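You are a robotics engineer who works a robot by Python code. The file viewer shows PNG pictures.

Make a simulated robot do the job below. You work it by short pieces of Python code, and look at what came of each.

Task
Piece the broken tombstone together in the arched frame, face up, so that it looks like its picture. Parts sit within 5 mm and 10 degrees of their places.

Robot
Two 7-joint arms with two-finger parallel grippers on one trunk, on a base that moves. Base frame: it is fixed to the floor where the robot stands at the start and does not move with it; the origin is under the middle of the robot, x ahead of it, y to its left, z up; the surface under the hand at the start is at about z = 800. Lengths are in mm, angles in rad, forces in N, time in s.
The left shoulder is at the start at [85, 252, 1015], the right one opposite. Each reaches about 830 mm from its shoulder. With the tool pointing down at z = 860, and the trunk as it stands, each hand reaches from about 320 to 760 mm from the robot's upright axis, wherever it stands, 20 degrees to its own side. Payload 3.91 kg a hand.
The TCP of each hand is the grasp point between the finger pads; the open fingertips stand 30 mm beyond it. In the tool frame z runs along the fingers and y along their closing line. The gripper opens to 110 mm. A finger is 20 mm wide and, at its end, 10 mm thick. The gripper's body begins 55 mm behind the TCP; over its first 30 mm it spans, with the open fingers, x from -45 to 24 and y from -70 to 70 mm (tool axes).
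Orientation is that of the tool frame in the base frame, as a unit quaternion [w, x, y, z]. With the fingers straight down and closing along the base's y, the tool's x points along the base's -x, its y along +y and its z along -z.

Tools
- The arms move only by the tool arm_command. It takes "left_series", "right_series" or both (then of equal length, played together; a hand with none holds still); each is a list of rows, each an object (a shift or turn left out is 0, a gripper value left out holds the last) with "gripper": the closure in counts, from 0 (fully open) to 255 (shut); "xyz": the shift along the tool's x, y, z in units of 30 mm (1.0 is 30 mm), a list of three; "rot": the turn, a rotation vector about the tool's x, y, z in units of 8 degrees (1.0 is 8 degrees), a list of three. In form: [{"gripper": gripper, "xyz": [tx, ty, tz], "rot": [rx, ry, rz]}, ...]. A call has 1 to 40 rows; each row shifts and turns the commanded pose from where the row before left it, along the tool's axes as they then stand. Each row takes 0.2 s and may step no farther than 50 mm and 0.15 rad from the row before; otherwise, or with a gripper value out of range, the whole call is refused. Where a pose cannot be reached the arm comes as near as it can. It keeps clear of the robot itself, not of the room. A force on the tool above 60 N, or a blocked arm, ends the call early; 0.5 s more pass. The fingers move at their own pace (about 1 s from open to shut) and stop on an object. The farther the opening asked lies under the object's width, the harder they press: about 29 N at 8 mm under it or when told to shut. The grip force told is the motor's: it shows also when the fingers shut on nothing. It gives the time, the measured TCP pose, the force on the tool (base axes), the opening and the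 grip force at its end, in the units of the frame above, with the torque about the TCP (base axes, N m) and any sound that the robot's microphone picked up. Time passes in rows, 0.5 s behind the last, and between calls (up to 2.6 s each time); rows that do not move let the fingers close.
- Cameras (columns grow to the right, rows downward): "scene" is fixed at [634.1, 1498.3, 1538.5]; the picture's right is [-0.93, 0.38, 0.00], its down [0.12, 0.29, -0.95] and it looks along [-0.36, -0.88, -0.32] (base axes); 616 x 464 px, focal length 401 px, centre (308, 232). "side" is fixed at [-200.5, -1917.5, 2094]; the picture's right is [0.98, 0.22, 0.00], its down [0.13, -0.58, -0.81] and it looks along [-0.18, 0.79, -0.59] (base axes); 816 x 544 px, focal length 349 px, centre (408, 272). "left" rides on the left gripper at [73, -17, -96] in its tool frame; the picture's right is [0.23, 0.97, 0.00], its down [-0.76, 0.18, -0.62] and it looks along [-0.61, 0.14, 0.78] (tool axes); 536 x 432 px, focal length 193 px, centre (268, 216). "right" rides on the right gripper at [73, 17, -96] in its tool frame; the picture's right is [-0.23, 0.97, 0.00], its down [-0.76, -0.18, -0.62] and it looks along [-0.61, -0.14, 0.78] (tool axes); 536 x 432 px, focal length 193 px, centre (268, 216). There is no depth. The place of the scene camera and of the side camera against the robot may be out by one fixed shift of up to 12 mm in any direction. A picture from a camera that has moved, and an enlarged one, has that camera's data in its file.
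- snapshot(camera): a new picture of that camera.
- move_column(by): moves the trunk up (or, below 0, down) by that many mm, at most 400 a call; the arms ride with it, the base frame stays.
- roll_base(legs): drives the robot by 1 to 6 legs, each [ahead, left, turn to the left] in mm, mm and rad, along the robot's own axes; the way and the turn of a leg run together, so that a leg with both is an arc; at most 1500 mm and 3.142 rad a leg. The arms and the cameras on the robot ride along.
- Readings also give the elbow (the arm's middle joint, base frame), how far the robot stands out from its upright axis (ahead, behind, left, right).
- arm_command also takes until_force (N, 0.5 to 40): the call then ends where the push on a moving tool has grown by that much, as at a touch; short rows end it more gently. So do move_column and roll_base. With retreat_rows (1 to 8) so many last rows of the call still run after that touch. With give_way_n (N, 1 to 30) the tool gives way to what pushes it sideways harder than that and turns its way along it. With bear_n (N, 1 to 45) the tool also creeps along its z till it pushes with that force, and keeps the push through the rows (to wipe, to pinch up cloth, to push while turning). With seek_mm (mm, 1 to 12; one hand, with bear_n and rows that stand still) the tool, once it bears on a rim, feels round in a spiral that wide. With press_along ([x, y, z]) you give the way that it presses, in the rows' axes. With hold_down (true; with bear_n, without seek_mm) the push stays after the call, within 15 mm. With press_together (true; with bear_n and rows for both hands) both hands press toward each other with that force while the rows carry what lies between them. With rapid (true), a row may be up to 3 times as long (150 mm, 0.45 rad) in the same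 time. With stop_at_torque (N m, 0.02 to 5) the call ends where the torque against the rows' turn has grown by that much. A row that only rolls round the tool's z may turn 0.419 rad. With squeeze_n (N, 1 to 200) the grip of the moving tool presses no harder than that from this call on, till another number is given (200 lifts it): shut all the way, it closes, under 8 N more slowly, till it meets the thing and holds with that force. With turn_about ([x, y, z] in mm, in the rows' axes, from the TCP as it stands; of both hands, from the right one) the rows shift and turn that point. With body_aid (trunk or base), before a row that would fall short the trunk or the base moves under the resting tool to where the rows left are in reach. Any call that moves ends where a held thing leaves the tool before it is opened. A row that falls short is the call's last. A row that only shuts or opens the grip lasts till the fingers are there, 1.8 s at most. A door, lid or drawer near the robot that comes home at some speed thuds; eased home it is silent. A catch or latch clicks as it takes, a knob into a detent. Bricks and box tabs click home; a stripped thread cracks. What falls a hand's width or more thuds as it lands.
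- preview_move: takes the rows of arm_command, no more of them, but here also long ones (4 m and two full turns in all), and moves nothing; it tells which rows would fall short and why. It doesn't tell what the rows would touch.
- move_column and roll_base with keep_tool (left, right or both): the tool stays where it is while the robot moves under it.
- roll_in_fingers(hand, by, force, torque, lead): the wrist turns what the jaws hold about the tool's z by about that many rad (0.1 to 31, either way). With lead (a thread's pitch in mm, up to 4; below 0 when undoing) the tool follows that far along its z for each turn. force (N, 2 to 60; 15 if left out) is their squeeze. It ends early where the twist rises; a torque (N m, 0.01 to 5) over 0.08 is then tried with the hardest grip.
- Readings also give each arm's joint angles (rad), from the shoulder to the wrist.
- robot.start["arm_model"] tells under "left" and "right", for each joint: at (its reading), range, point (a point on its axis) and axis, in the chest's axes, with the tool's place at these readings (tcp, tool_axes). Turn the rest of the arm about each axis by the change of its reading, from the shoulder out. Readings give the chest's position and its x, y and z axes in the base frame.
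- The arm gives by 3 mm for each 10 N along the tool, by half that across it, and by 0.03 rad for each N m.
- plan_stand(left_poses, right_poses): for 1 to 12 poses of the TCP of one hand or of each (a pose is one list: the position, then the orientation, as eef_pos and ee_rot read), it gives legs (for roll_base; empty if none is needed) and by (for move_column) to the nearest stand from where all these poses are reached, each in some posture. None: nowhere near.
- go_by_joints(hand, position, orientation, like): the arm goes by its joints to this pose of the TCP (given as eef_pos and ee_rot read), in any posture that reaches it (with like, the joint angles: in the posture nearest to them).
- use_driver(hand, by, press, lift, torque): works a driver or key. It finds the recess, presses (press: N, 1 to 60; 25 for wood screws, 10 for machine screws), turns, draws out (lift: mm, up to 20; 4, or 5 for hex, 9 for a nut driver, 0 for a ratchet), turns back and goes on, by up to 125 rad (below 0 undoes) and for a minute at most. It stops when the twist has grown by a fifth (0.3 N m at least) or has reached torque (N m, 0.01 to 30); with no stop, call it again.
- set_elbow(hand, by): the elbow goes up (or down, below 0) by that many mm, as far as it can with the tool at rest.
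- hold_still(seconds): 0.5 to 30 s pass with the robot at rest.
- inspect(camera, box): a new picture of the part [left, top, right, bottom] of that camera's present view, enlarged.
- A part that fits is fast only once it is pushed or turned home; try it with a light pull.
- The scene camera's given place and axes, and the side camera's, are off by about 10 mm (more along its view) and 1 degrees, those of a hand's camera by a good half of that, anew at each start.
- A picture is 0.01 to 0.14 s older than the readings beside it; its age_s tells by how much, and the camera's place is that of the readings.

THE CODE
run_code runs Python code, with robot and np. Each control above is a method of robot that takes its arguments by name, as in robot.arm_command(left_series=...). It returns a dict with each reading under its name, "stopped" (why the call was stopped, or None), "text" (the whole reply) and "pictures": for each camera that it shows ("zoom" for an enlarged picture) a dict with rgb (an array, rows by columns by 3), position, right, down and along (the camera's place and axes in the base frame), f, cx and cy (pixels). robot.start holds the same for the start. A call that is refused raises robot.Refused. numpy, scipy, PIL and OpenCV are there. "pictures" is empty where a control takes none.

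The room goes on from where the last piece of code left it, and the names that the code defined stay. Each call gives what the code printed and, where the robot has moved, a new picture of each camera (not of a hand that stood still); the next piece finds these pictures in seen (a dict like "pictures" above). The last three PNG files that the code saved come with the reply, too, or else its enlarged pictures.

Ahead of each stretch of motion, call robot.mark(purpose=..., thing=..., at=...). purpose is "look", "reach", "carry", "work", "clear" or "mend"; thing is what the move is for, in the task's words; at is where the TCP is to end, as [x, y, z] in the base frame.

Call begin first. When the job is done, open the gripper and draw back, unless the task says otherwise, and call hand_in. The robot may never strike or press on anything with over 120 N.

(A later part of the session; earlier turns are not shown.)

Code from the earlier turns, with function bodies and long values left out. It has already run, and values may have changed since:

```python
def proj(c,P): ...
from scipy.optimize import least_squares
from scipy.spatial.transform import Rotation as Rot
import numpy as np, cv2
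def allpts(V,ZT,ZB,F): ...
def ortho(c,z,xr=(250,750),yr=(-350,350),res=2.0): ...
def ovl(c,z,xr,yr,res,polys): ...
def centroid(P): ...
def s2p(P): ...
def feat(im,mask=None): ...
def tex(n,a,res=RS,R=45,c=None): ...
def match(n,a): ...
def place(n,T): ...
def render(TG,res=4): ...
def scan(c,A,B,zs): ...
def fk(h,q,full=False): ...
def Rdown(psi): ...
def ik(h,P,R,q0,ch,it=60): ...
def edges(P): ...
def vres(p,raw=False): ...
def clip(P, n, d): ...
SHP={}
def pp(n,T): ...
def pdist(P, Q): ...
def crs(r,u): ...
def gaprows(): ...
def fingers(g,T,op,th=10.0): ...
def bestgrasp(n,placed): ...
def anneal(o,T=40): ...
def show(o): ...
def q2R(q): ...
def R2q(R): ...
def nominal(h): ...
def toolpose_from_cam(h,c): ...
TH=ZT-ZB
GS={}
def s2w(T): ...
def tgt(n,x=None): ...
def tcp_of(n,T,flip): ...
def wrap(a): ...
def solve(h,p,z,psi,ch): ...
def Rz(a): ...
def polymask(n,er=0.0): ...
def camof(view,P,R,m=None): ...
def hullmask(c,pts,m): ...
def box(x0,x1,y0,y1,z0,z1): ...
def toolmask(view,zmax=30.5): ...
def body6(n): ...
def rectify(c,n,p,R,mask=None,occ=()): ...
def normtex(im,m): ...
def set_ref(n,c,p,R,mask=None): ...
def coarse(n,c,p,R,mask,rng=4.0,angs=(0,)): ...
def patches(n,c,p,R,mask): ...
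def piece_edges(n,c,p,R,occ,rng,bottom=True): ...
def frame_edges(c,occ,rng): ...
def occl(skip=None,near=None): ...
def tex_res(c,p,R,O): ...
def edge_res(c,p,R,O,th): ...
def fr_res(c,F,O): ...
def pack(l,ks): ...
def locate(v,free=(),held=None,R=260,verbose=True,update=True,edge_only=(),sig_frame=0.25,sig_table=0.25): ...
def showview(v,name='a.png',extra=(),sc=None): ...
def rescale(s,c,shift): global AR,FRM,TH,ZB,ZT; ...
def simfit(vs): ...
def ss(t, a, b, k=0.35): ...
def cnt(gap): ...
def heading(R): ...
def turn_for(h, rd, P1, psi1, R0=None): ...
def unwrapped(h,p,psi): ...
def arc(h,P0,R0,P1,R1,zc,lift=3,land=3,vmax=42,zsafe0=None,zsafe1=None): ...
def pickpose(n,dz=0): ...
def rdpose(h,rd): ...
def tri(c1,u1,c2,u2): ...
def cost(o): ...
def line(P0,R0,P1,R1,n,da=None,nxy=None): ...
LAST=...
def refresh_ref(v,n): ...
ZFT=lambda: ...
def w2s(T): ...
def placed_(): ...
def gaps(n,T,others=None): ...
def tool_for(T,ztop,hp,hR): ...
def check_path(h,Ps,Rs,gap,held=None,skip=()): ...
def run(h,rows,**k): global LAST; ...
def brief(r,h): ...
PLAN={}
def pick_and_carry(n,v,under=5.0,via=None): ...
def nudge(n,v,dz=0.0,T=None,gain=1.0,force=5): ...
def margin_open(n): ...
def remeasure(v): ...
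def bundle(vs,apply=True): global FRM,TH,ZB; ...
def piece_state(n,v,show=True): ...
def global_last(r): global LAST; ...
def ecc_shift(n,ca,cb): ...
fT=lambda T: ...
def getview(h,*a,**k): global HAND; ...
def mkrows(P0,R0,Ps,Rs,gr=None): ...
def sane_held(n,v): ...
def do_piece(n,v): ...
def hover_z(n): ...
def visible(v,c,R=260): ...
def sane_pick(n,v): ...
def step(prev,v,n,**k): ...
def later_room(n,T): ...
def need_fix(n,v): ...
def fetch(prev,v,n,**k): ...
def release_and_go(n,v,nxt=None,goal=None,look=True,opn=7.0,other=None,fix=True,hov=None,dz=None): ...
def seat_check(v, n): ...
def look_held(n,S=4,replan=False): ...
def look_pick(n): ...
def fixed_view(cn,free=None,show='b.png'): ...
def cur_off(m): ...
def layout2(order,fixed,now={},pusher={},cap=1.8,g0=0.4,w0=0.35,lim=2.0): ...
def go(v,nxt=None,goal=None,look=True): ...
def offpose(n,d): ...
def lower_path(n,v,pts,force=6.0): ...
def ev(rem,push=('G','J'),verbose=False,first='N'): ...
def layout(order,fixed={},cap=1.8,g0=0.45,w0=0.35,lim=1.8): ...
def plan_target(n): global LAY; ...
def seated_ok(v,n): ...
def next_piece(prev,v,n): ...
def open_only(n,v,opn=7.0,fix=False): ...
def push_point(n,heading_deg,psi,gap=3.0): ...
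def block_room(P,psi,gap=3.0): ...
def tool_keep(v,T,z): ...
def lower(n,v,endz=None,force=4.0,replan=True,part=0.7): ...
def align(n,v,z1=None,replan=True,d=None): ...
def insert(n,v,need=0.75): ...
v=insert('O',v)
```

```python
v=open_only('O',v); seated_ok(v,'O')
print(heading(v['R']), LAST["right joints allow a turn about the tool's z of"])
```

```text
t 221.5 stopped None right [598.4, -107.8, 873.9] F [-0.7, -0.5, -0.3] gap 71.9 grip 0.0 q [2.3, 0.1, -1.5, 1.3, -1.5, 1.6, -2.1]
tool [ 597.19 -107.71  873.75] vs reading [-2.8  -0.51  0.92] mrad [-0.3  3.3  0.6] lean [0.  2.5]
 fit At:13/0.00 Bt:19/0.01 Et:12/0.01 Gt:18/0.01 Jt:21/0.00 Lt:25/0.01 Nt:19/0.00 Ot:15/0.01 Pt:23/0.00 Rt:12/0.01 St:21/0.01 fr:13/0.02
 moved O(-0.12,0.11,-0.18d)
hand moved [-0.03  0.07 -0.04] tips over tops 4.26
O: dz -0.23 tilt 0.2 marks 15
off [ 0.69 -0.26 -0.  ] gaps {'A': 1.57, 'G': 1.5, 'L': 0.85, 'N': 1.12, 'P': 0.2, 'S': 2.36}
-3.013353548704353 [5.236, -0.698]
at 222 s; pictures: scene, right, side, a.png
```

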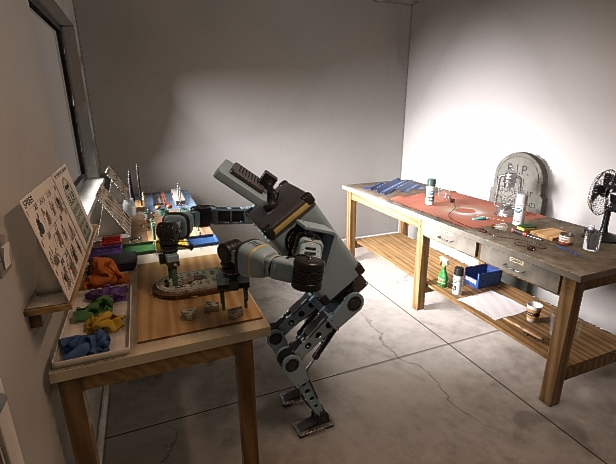

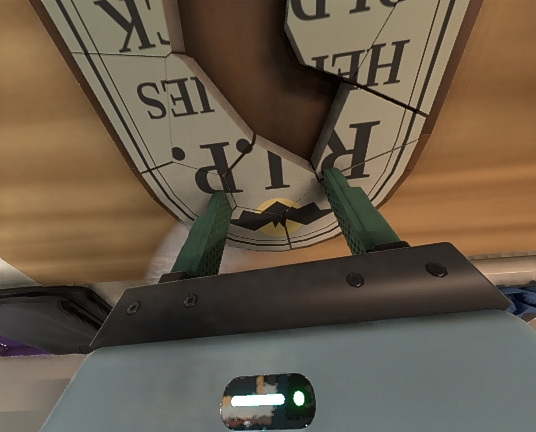

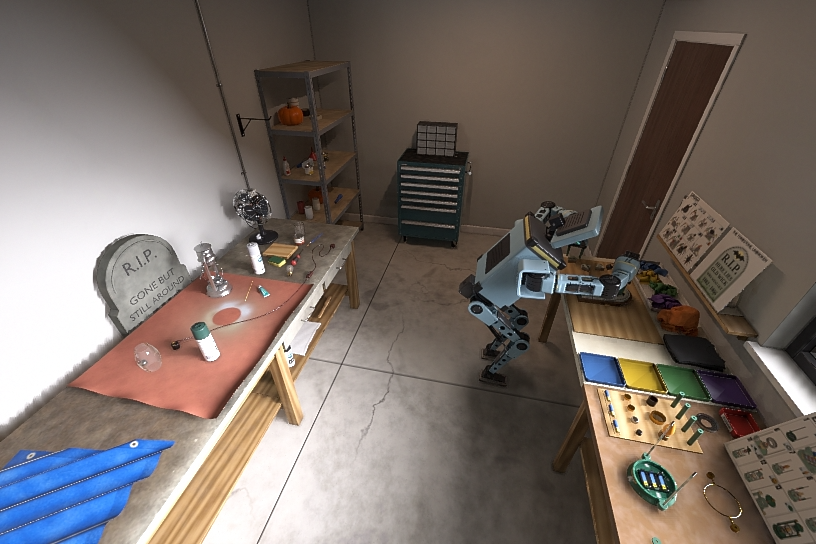

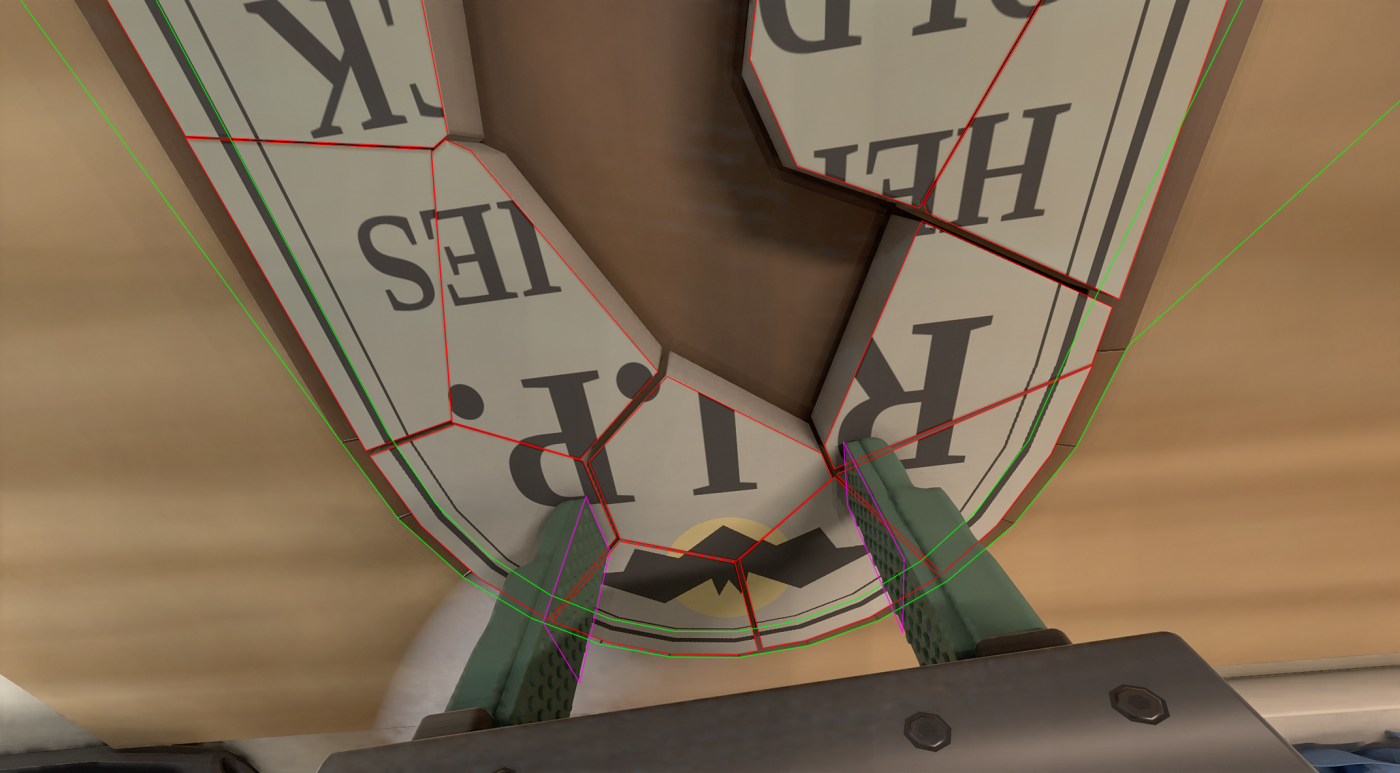

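```python
Pk=np.array([440,-420,950.])
for dps in (0,-0.4,0.4):
    R1=Rdown(heading(v['R'])+dps); Pb,Rb=arc('right',v['P'],v['R'],Pk,R1,950,lift=2,land=2)
    print(dps,len(Pb),unwrapped('right',Pk,heading(R1)),robot.preview_move(right_series=mkrows(v['P'],v['R'],Pb,Rb))['text'][:200])
print(unwrapped('right',v['P'],heading(v['R'])))
```

```text
0 16 (np.float64(3.2698317584752323), np.float64(-2.273534714060559)) every row is in reach
-0.4 16 (np.float64(2.8698317584752333), np.float64(-1.87353471406056)) every row is in reach
0.4 16 (np.float64(3.6698317584752327), np.float64(-2.673534714060559)) every row is in reach
(np.float64(3.2698317584752323), np.float64(-2.1650484149702125))
at 222 s; pictures: scene, side
```

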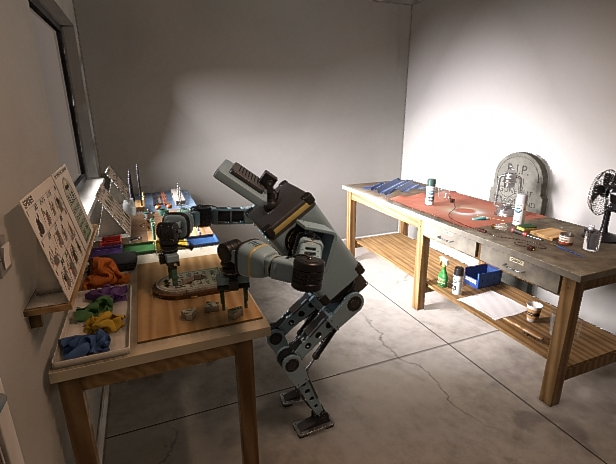

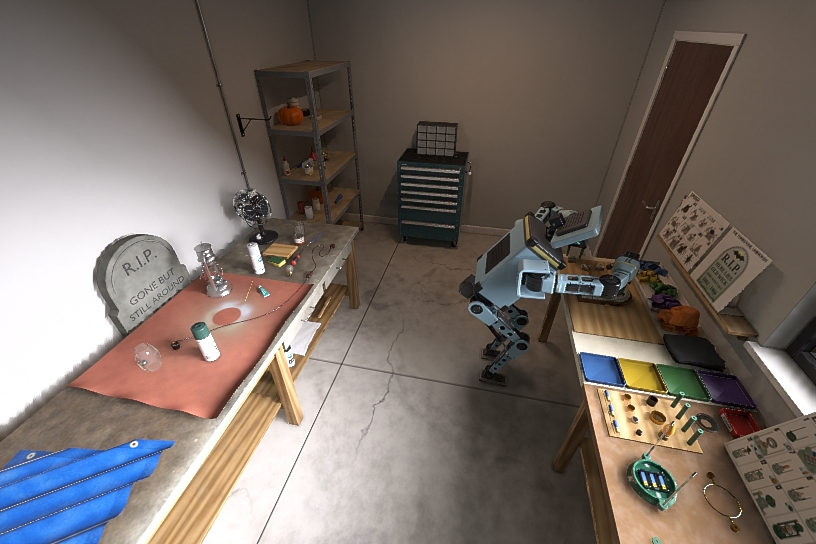

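```python
go(v,goal=(Pk,Rdown(heading(v['R']))))
v=look_pick('H'); sane_pick('H',v); showview(v)
print(LAST['left_eef_pos'],LAST['left_finger_gap'],GS['H'],margin_open('H'))
```

```text
t 224.8 stopped None right [442.1, -418.9, 949.9] F [0.9, -0.4, -0.4] gap 80.0 grip 0.1 q [2.4, 1.2, -1.4, 2.1, -1.3, 1.8, -2.3]
tool [409.24 212.05 872.81] vs reading [ 0.47 -1.8  -0.07] mrad [-0.3  0.7 -0.1] lean [-3.3 -0.7]
 fit Ct:14/0.03 Ce:5/0.09 Ft:15/0.02 Fe:5/0.06 Ht:17/0.02 He:6/0.08
 moved H(-0.02,0.12,-0.01d)
edges H {0: (-0.04, 0.21), 1: (-0.12, 0.03), 2: (-0.01, 0.09), 3: (0.17, -0.06), 4: (0.1, -0.09)} swell 0.02 d [ 0.118 -0.034  0.001]
to the grasp [ -1.2  -1.1 -16.7] 0.05
[409.3, 213.2, 872.7] 66.8 {'e': 1, 's': np.float64(3.0), 'u': array([0.22038258, 0.97541351]), 'c': array([-2.94278372,  0.69255123]), 'w': np.float64(54.85418820209607), 'marg': np.float64(8.645227350863356), 'vm': np.float64(8.645227350863356), 'flat': np.float64(20.0), 'pick': {'E': np.float64(1.6561318623368493), 'F': np.float64(41.59784279808849), 'I': np.float64(38.11678702864981)}, 'pickfr': np.float64(191.06009428019317), 'pblock': frozenset({'E'}), 'block': frozenset({'E', 'M', 'R'}), 'pick3': {'E': np.float64(3.654250204687287), 'F': np.float64(41.62268298717254), 'I': np.float64(38.11678702864981)}, 'q': 0.0, 'drop': True} 66.85418820209607
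at 225 s; pictures: scene, right, side, a.png
```

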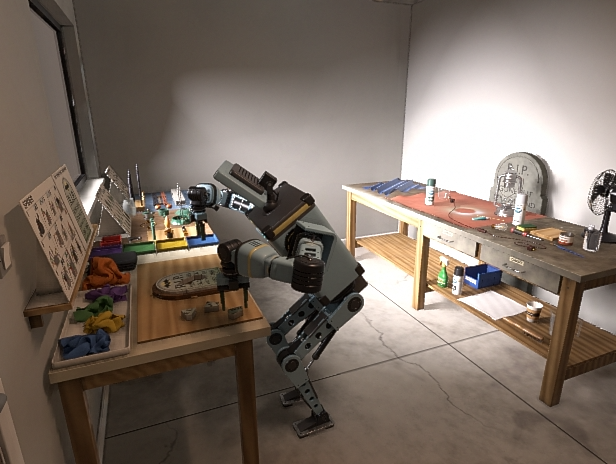

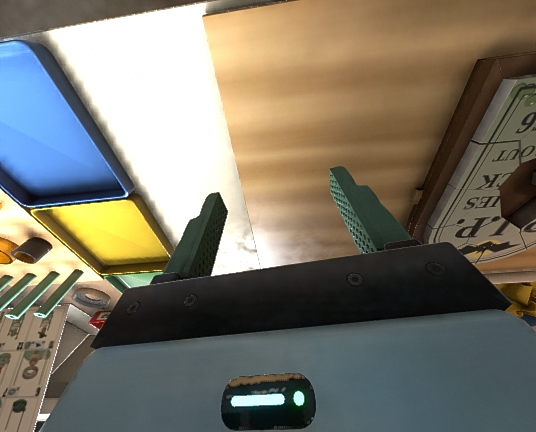

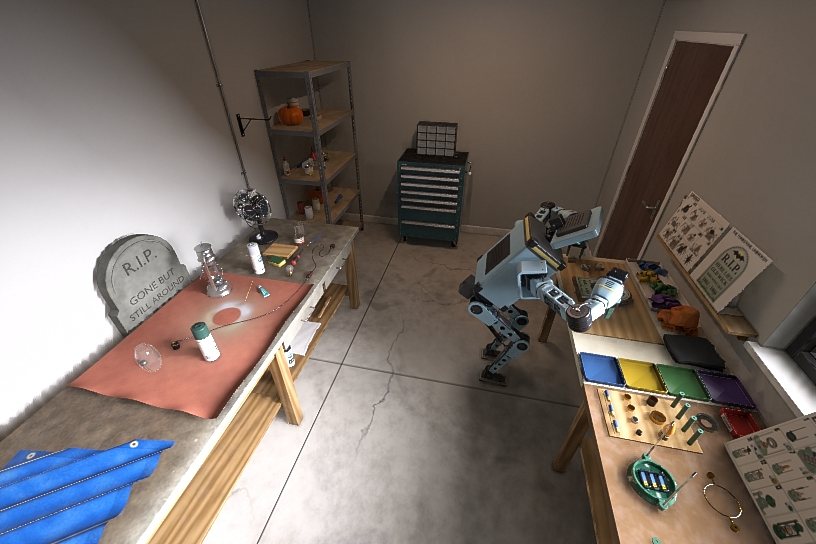

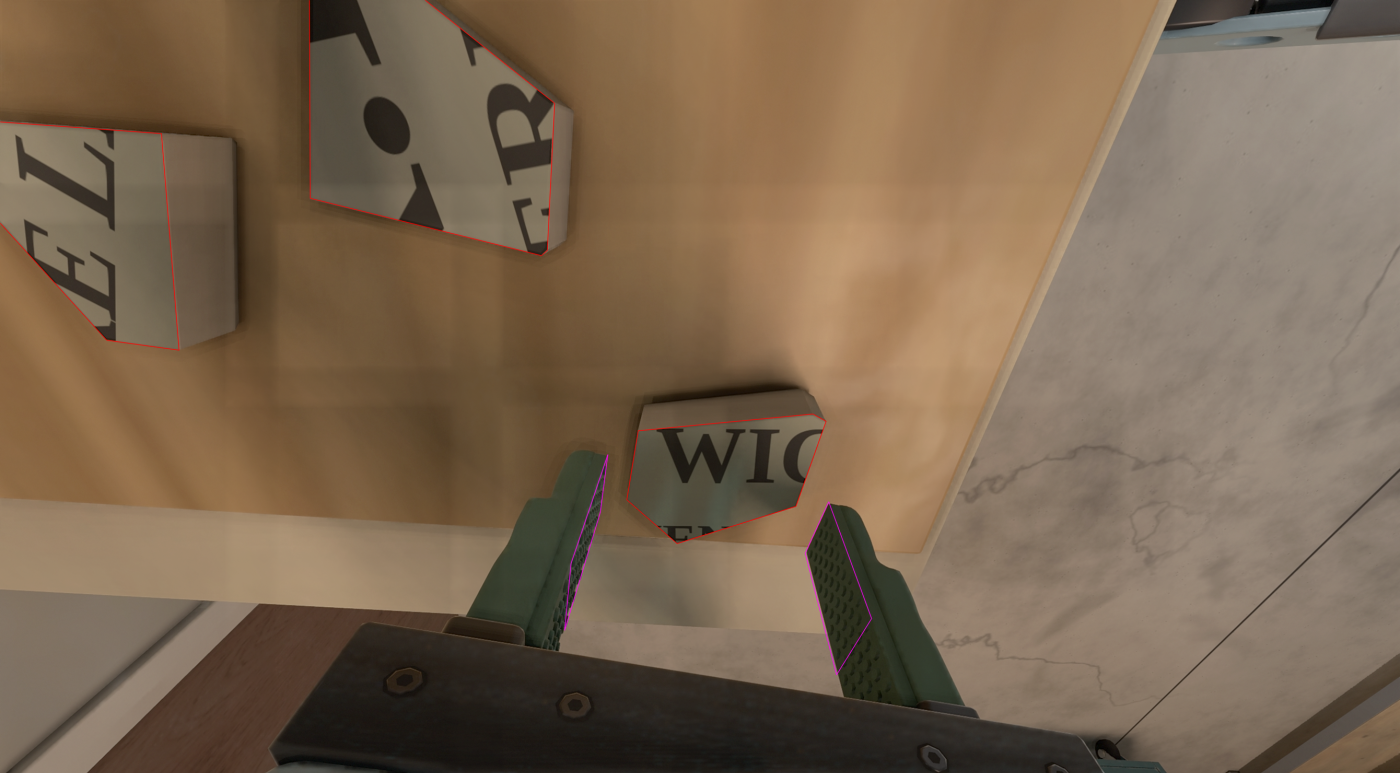

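```python
v=pick_and_carry('H',v); sane_held('H',v)
```

```text
target H off its place [-1.9  -0.32] 0.12 entry offset [ 1.4 -0.1] room 1.32 later {'C': 1.8, 'F': 1.23} g0 0.4
off by [ -1.2  -1.1 -16.7] room down (42.1, 'finger', 'F', 2) room on the way (6.8, 'piece', 'T', 18) rows 19
t 226.7 stopped None left [407.6, 212.8, 855.8] F [0.2, 0.2, 0.4] gap 54.0 grip 12.8 q [2.5, 1.3, -1.7, 2.3, -1.5, 1.6, -0.7]
t 230.9 stopped None left [488.8, -120.2, 892.0] F [-0.4, 0.1, -1.0] gap 54.0 grip 12.4 q [2.5, 0.2, -1.7, 1.7, -1.3, 1.4, 1.2]
held coarse 0.91 [0.1 0.5 0. ]
held H n 15 rms 0.026 shift [ 0.39  0.36 -0.49] turn [ 0.14 -0.26  0.02]
tool [ 490.7  -119.77  892.05] vs reading [ 1.68  0.06 -0.55] mrad [-0.1 -2.1  1. ] lean [-0.5 -2.8]
 fit At:13/0.00 Bt:23/0.01 Dt:8/0.02 Et:26/0.01 Gt:17/0.00 It:24/0.02 Jt:21/0.00 Kt:14/0.01 Mt:8/0.01 Nt:14/0.00 Ot:12/0.00 Qt:4/0.00 Rt:22/0.01 St:20/0.02 Tt:4/0.04 fr:12/0.02
 moved 
piece: bottom over floor 28.34 lean [ 4.4 -0.5] off target [ 2.68 -0.3 ] -0.25 depth in grip 5.79 gaps {'E': 1.26, 'M': 3.24, 'R': 1.24, 'S': 0.77, 'T': 2.52}
at 231 s; pictures: scene, left, side, a.png
```

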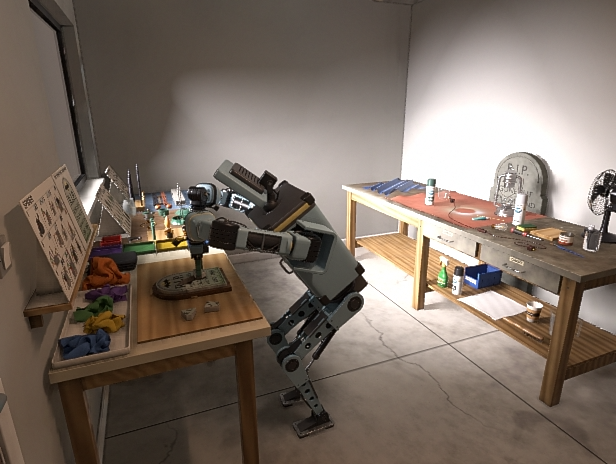

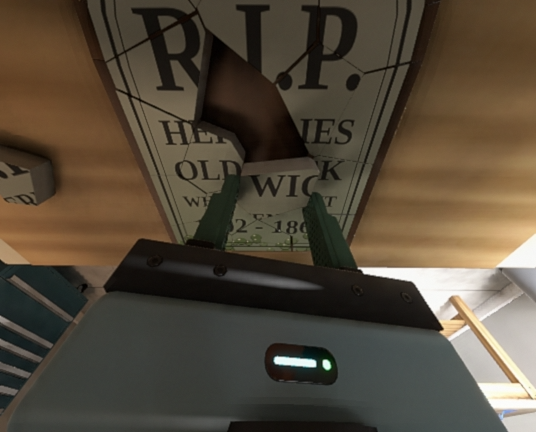

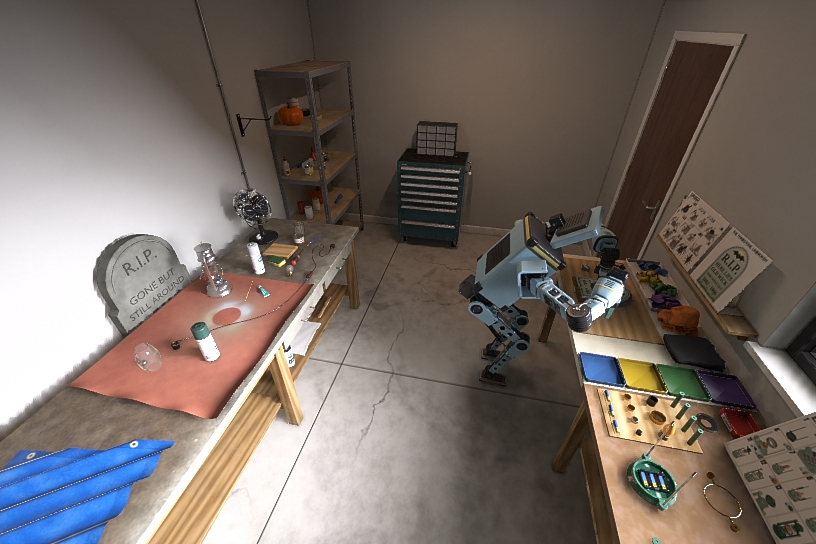

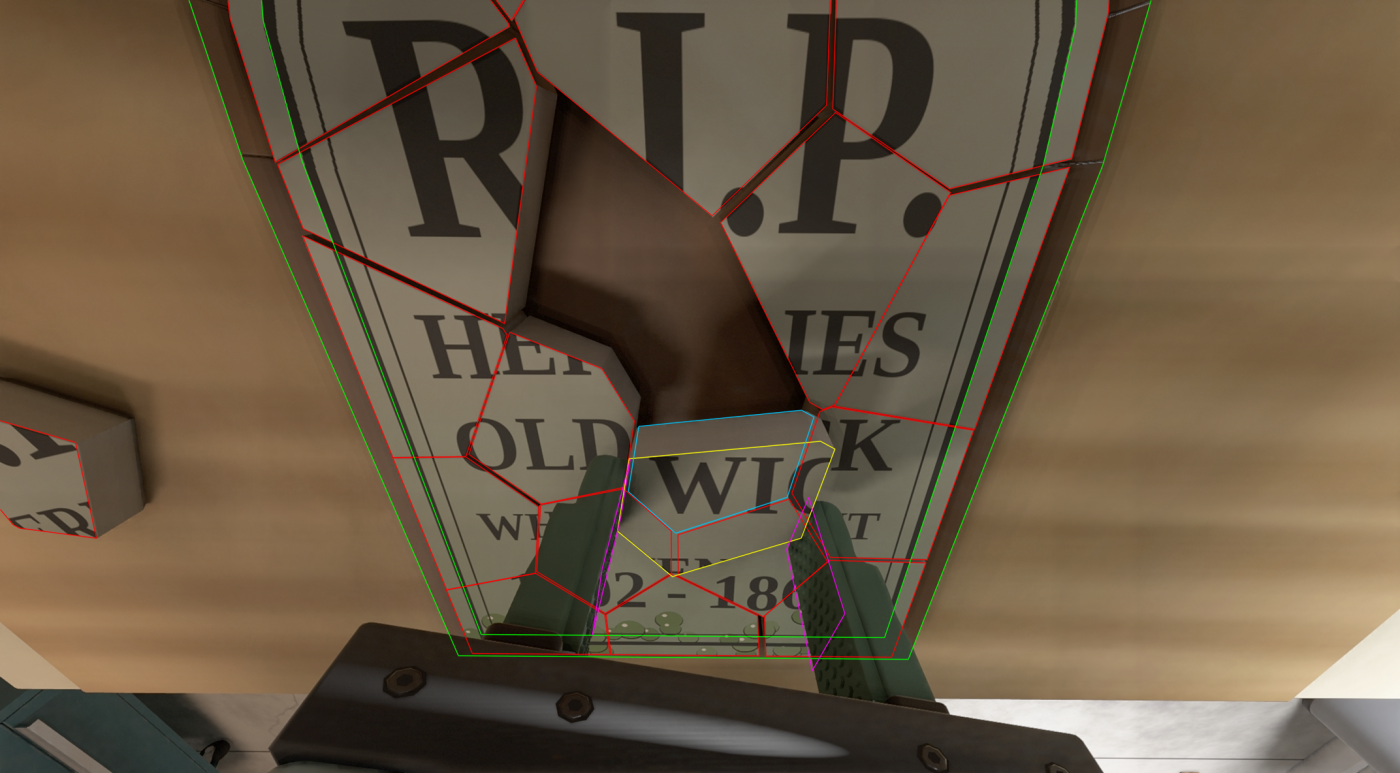

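```python
v=insert('H',v)
print(need_fix('H',v))
```

```text
target H off its place [-1.9  -0.33] 0.14 entry offset [ 1.4 -0.1] room 1.32 later {'C': 1.8, 'F': 1.23} g0 0.4
t 231.6 stopped None left [488.2, -119.0, 888.2] F [0.1, 0.4, 0.5] gap 54.0 grip 12.1 q [2.5, 0.2, -1.7, 1.7, -1.3, 1.4, 1.3]
held coarse 0.9 [0. 0. 0.]
held H n 15 rms 0.025 shift [ 0.02 -0.01 -0.03] turn [-0.04  0.02 -0.01]
tool [ 489.04 -119.51  886.87] vs reading [1.45 1.23 0.72] mrad [ 0.7 -1.2 -1.3] lean [-0.7 -2.2]
 fit Bt:23/0.01 Dt:8/0.01 Et:25/0.01 Gt:18/0.00 It:24/0.02 Jt:21/0.00 Kt:14/0.01 Mt:8/0.01 Nt:14/0.00 Ot:10/0.00 Qt:3/0.00 Rt:22/0.01 St:21/0.03 Tt:3/0.03 fr:11/0.02
 moved 
piece: bottom over floor 23.19 lean [ 4.4 -0.3] off target [1.05 0.02] 0.22 depth in grip 5.82 gaps {'E': 1.33, 'M': 1.88, 'R': 1.37, 'S': 2.23, 'T': 1.07}
asked [-1.22  0.22 -5.26] error [-0.43  0.04  0.08]
target H off its place [-1.9  -0.32] 0.12 entry offset [ 1.3 -0.1] room 1.33 later {'C': 1.8, 'F': 1.22} g0 0.4
heights [22.8 20.6 18.8 15.3 11.8 10.2  9.1] slide [0.   0.   0.   0.21 0.62 0.7  0.7 ]
t 233.4 stopped None left [487.1, -119.8, 872.7] F [-0.2, 0.3, -1.2] gap 54.0 grip 12.5 q [2.5, 0.2, -1.8, 1.7, -1.3, 1.4, 1.3]
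held coarse 0.91 [0. 0. 0.]
held H n 15 rms 0.027 shift [ 0.   -0.   -0.01] turn [-0.03 -0.   -0.01]
tool [ 488.87 -119.22  872.51] vs reading [ 1.65 -0.14 -0.28] mrad [ 0.6 -2.5  0.7] lean [-1.2 -2.7]
 fit Bt:23/0.01 Dt:5/0.01 Et:25/0.01 Gt:18/0.00 It:9/0.01 Jt:21/0.00 Kt:14/0.01 Mt:10/0.01 Nt:14/0.00 Ot:7/0.00 Rt:18/0.01 St:21/0.02 Tt:4/0.02 fr:11/0.01
 moved 
piece: bottom over floor 8.84 lean [5.1 0.7] off target [0.87 0.29] 0.29 depth in grip 5.82 gaps {'E': 1.58, 'M': 1.78, 'R': 1.13, 'S': 2.53, 'T': 0.73}
asked [-5.900e-01 -1.000e-02 -1.408e+01] error [ 0.42  0.3  -0.29]
as it is 1.5 off its place 1.03 eased 1.52 {'C': (1.55, 1.8), 'F': (1.22, 1.22)}
False
at 233 s; pictures: scene, left, side, a.png
```

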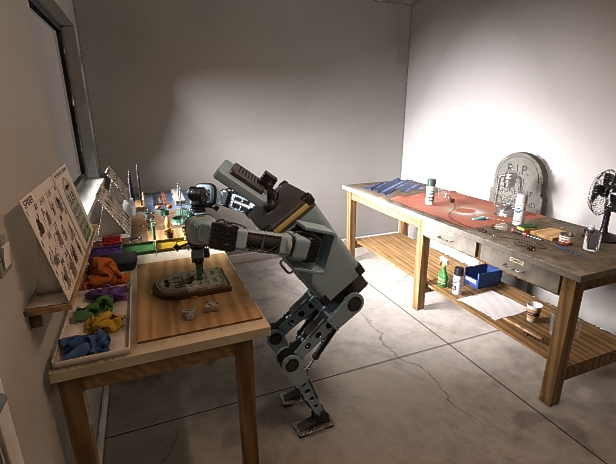

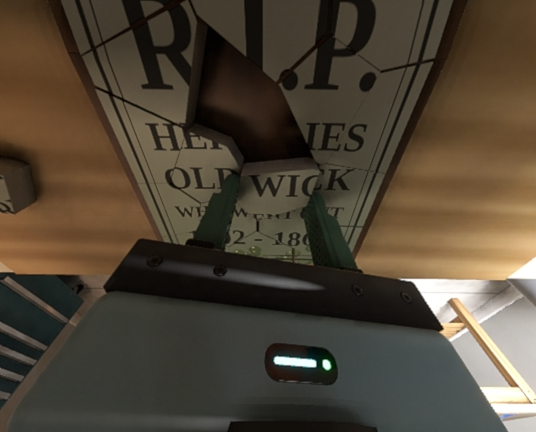

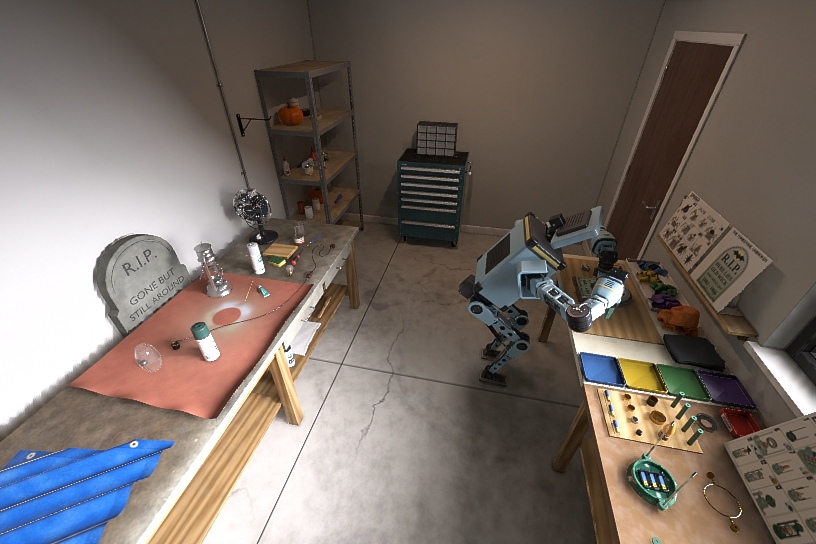

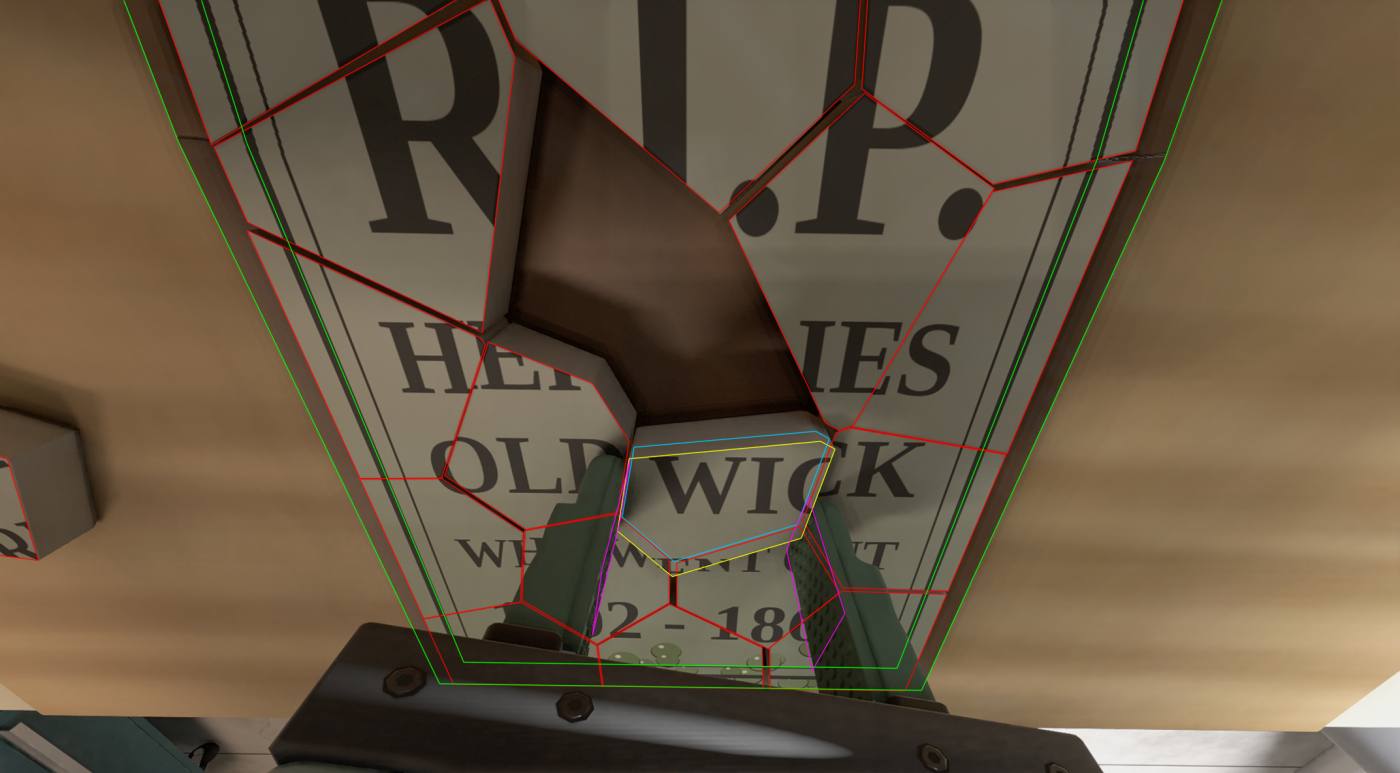

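```python
v=next_piece('H',v,'F')
```

```text
t 234.0 stopped None left [487.1, -119.9, 872.7] F [-0.3, 0.0, -0.4] gap 61.2 grip 0.1 q [2.5, 0.2, -1.8, 1.7, -1.3, 1.4, 1.3]
tool [ 488.95 -119.32  872.4 ] vs reading [ 1.73 -0.14 -0.29] mrad [ 0.6 -2.5  0.5] lean [-1.2 -2.6]
 fit Bt:23/0.01 Dt:7/0.03 Et:25/0.01 Gt:18/0.00 Ht:15/0.02 It:8/0.02 Jt:21/0.00 Kt:11/0.01 Mt:19/0.02 Nt:14/0.00 Ot:7/0.00 Rt:16/0.01 St:21/0.02 Tt:11/0.02 fr:10/0.02
 moved H(0.01,-0.07,-0.21d)
hand moved [ 0.08 -0.1  -0.11] tips over tops 2.91
H: dz 0.02 tilt 0.2 marks 15
off [-1.02 -0.12  0.  ] gaps {'E': 1.53, 'M': 1.82, 'R': 1.17, 'S': 2.54, 'T': 0.89}
t 238.4 stopped None left [479.6, 138.8, 877.9] F [0.2, 0.0, 0.5] gap 63.8 grip 0.1 q [2.4, 1.0, -1.7, 2.1, -1.4, 1.6, -0.8]
tool [480.53 137.45 877.18] vs reading [ 0.15  0.28 -0.68] mrad [ 0.2  2.1 -0. ] lean [-2.3  5.1]
 fit Ct:6/0.02 Ce:3/0.06 Ft:17/0.02 Fe:5/0.10
 moved F(0.21,-0.05,0.07d)
edges F {0: (-0.26, -0.03), 2: (0.04, 0.17), 3: (-0.08, -0.09), 5: (0.11, -0.03)} swell -0.02 d [ 0.014 -0.185 -0.   ]
to the grasp [ -0.9   1.8 -21.1] 0.14
target F off its place [ 0.85 -0.63] -0.07 entry offset [-1.3 -0.5] room 1.21 later {'C': 1.54} g0 0.4
off by [ -0.9   1.8 -21.1] room down (12.6, 'finger', 'C', 1) room on the way (6.8, 'piece', 'S', 11) rows 12
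t 240.4 stopped None left [478.5, 141.8, 854.5] F [0.3, -0.8, 0.3] gap 51.2 grip 14.2 q [2.4, 1.0, -1.7, 2.1, -1.5, 1.6, -0.8]
t 243.1 stopped None left [554.6, -75.2, 892.5] F [0.1, 0.3, -0.6] gap 51.2 grip 14.3 q [2.4, 0.3, -1.6, 1.5, -1.4, 1.6, -0.9]
held coarse 0.9 [0.8 0.4 0. ]
held F n 17 rms 0.091 shift [ 1.28  0.13 -0.76] turn [ 0.38 -0.18 -0.02]
tool [554.4  -76.61 892.57] vs reading [ 0.09 -1.14 -0.4 ] mrad [ 0.3 -2.7 -0.9] lean [ 5.2 -6.7]
 fit At:14/0.00 Bt:4/0.00 Et:9/0.01 Gt:10/0.01 Ht:15/0.02 It:23/0.02 Jt:9/0.01 Kt:14/0.01 Lt:31/0.01 Mt:20/0.02 Nt:26/0.00 Ot:15/0.01 Pt:18/0.01 Qt:34/0.01 Rt:20/0.01 St:20/0.02 Tt:20/0.01 fr:17/0.04
 moved 
piece: bottom over floor 29.2 lean [-12.5   7.6] off target [-3.32 -0.86] -0.06 depth in grip 6.06 gaps {'B': 2.44, 'G': 2.37, 'O': 2.76, 'R': -0.61, 'S': 2.43}
at 243 s; pictures: scene, left, side, a.png
```

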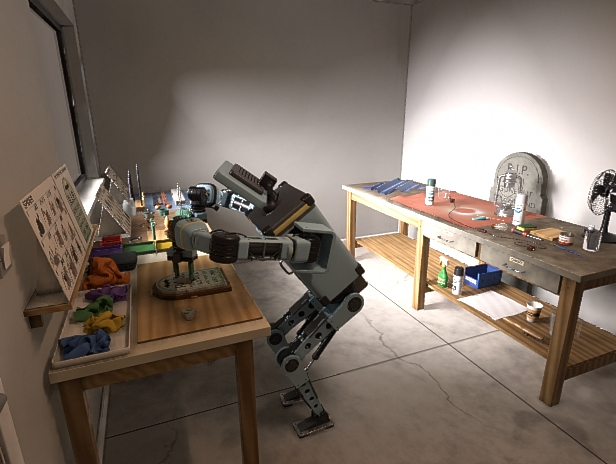

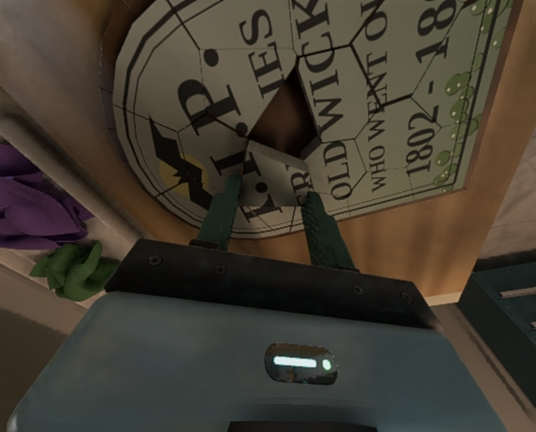

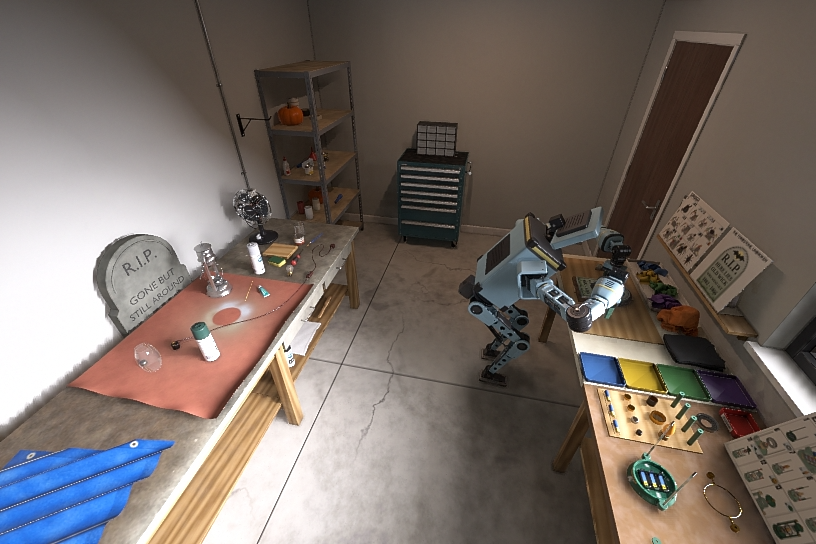

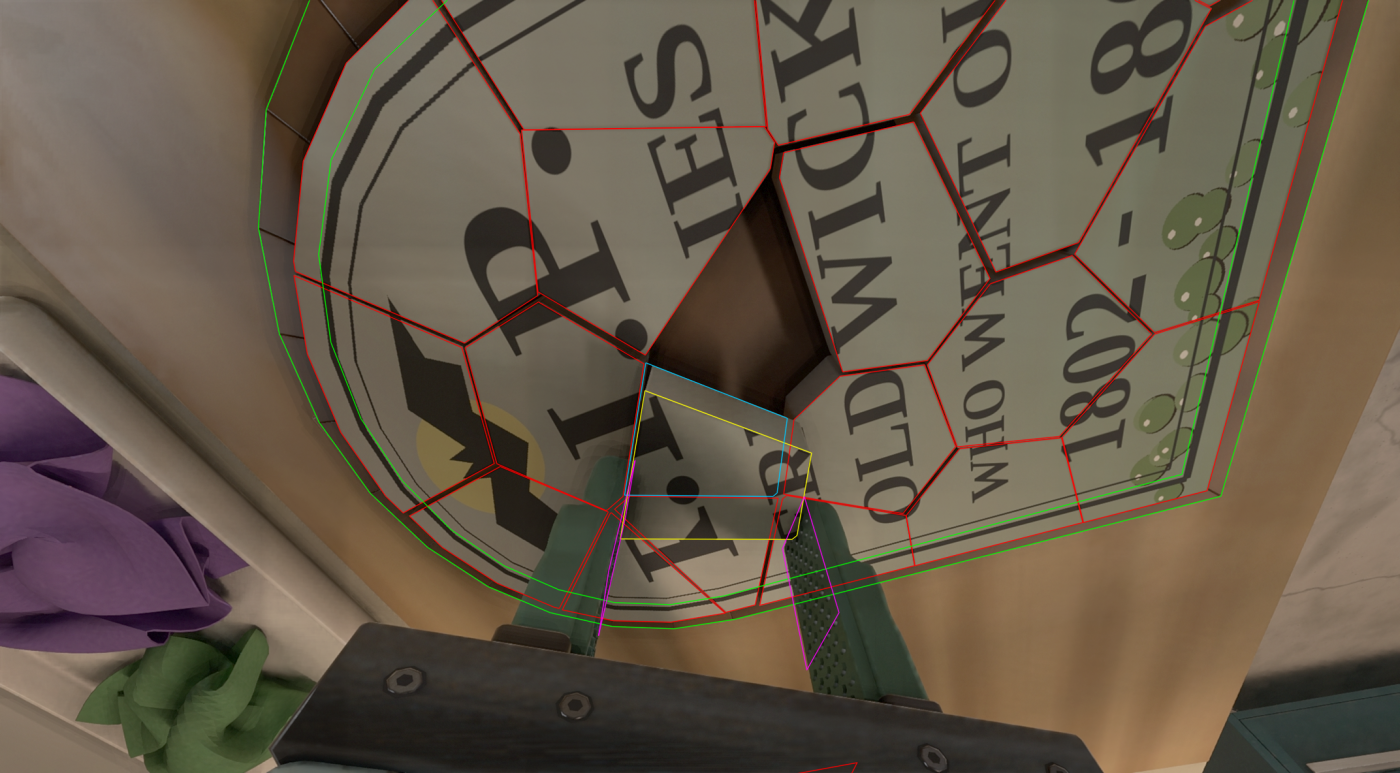

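```python
v=look_held('F',S=6)
O=v['heldO']; print({k:np.shape(x) for k,x in O.items()})
c=camof(v,v['P'],v['R']); _,hp,hR=v['held']; p=v['P']+v['R']@hp; R=v['R']@hR
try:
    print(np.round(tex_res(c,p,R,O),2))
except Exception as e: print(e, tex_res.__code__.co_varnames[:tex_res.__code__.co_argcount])
from PIL import Image
import cv2
top=np.c_[SHP['F'],np.zeros(len(SHP['F']))]@R.T+p; bot=top-TH*R[:,2]
U=np.array([proj(c,x) for x in top]); W=np.array([proj(c,x) for x in bot])
img=c['rgb'] if 'rgb' in c else None
print(c.keys(), None if img is None else img.shape, U.round(0))
```

```text
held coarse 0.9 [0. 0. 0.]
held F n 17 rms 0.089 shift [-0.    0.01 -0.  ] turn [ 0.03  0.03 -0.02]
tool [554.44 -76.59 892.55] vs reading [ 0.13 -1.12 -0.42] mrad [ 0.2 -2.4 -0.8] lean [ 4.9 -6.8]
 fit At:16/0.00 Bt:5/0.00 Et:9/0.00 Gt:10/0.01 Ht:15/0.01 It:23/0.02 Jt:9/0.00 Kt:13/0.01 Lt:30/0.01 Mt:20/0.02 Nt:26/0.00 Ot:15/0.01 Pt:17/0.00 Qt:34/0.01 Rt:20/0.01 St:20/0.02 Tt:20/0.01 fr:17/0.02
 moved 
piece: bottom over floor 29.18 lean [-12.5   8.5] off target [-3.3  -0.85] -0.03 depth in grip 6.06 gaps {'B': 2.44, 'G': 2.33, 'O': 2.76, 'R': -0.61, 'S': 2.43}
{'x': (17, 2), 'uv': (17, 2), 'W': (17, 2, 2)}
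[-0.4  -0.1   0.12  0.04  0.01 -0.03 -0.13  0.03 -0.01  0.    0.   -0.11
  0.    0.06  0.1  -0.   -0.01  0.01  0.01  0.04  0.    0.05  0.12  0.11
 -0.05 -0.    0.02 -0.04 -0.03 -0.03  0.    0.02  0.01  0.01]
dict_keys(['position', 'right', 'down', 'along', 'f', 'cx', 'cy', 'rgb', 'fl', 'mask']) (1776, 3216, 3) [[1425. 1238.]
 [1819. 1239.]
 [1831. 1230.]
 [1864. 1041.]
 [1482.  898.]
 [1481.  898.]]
at 243 s; pictures: a.png
```

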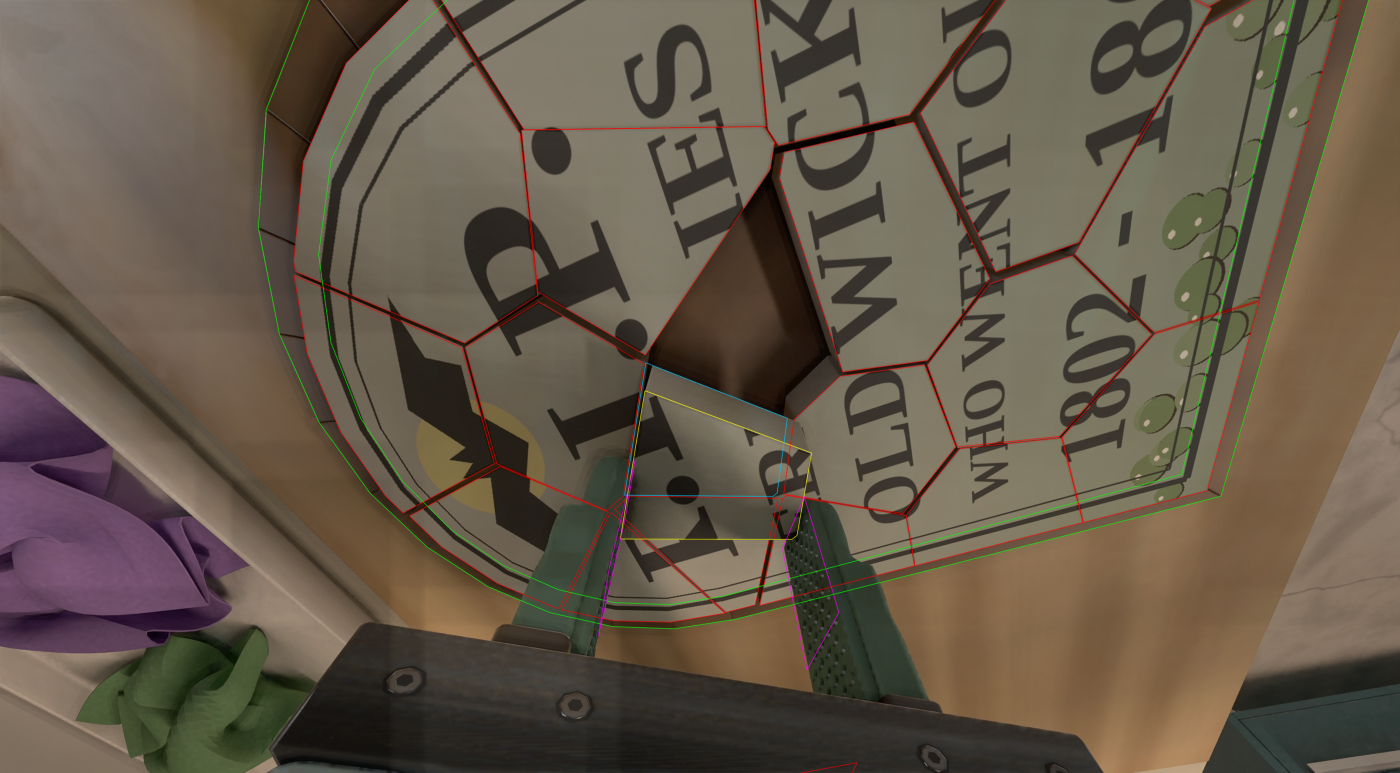

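```python
def refit(keep):
    O2={k:x[keep] for k,x in O.items()}
    f=lambda q:np.r_[tex_res(c,p+q[:3],Rot.from_rotvec(q[3:]).as_matrix()@R,O2)/0.03,q[3:5]/0.02]
    o=least_squares(f,np.zeros(6),loss='soft_l1'); return o.x[:3].round(2),(1e3*o.x[3:]).round(1),np.sqrt(np.mean((o.fun[:-2]*.03)**2)).round(3)
r_=np.linalg.norm(tex_res(c,p,R,O).reshape(-1,2),axis=1); print(O['x'].round(0).tolist())
print(refit(r_<1)); print(refit(r_<0.3)); print(refit(r_<0.115))
im=img.copy()
if im.dtype!=np.uint8: im=np.clip(im,0,255).astype(np.uint8)
x0,y0,x1,y1=1330,760,1950,1320; s=2
cr=cv2.resize((255*(im[y0:y1,x0:x1]/255.)**0.6).astype(np.uint8),None,fx=s,fy=s,interpolation=cv2.INTER_CUBIC)
for Q,col in((U,(255,255,0)),(W,(0,255,255))):
    for q in Q: cv2.circle(cr,tuple(int(round(t)) for t in ((q-[x0,y0])*s)),3,col,-1)
Image.fromarray(cr).save('a.png')
```

```text
[[9.0, 10.0], [10.0, 2.0], [10.0, -5.0], [9.0, -14.0], [8.0, -25.0], [4.0, 15.0], [4.0, 10.0], [4.0, 2.0], [4.0, -4.0], [4.0, -14.0], [4.0, -22.0], [-15.0, 17.0], [-15.0, 9.0], [-15.0, 2.0], [-15.0, -6.0], [-21.0, 9.0], [-22.0, 2.0]]
(array([ 0.,  0., -0.]), array([ 0.3, -1. , -0.5]), np.float64(0.088))
(array([ 0.01,  0.07, -0.14]), array([1.8, 3.6, 1.8]), np.float64(0.055))
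(array([ 0.03,  0.08, -0.17]), array([4. , 2.5, 0.2]), np.float64(0.034))
at 243 s; pictures: a.png
```

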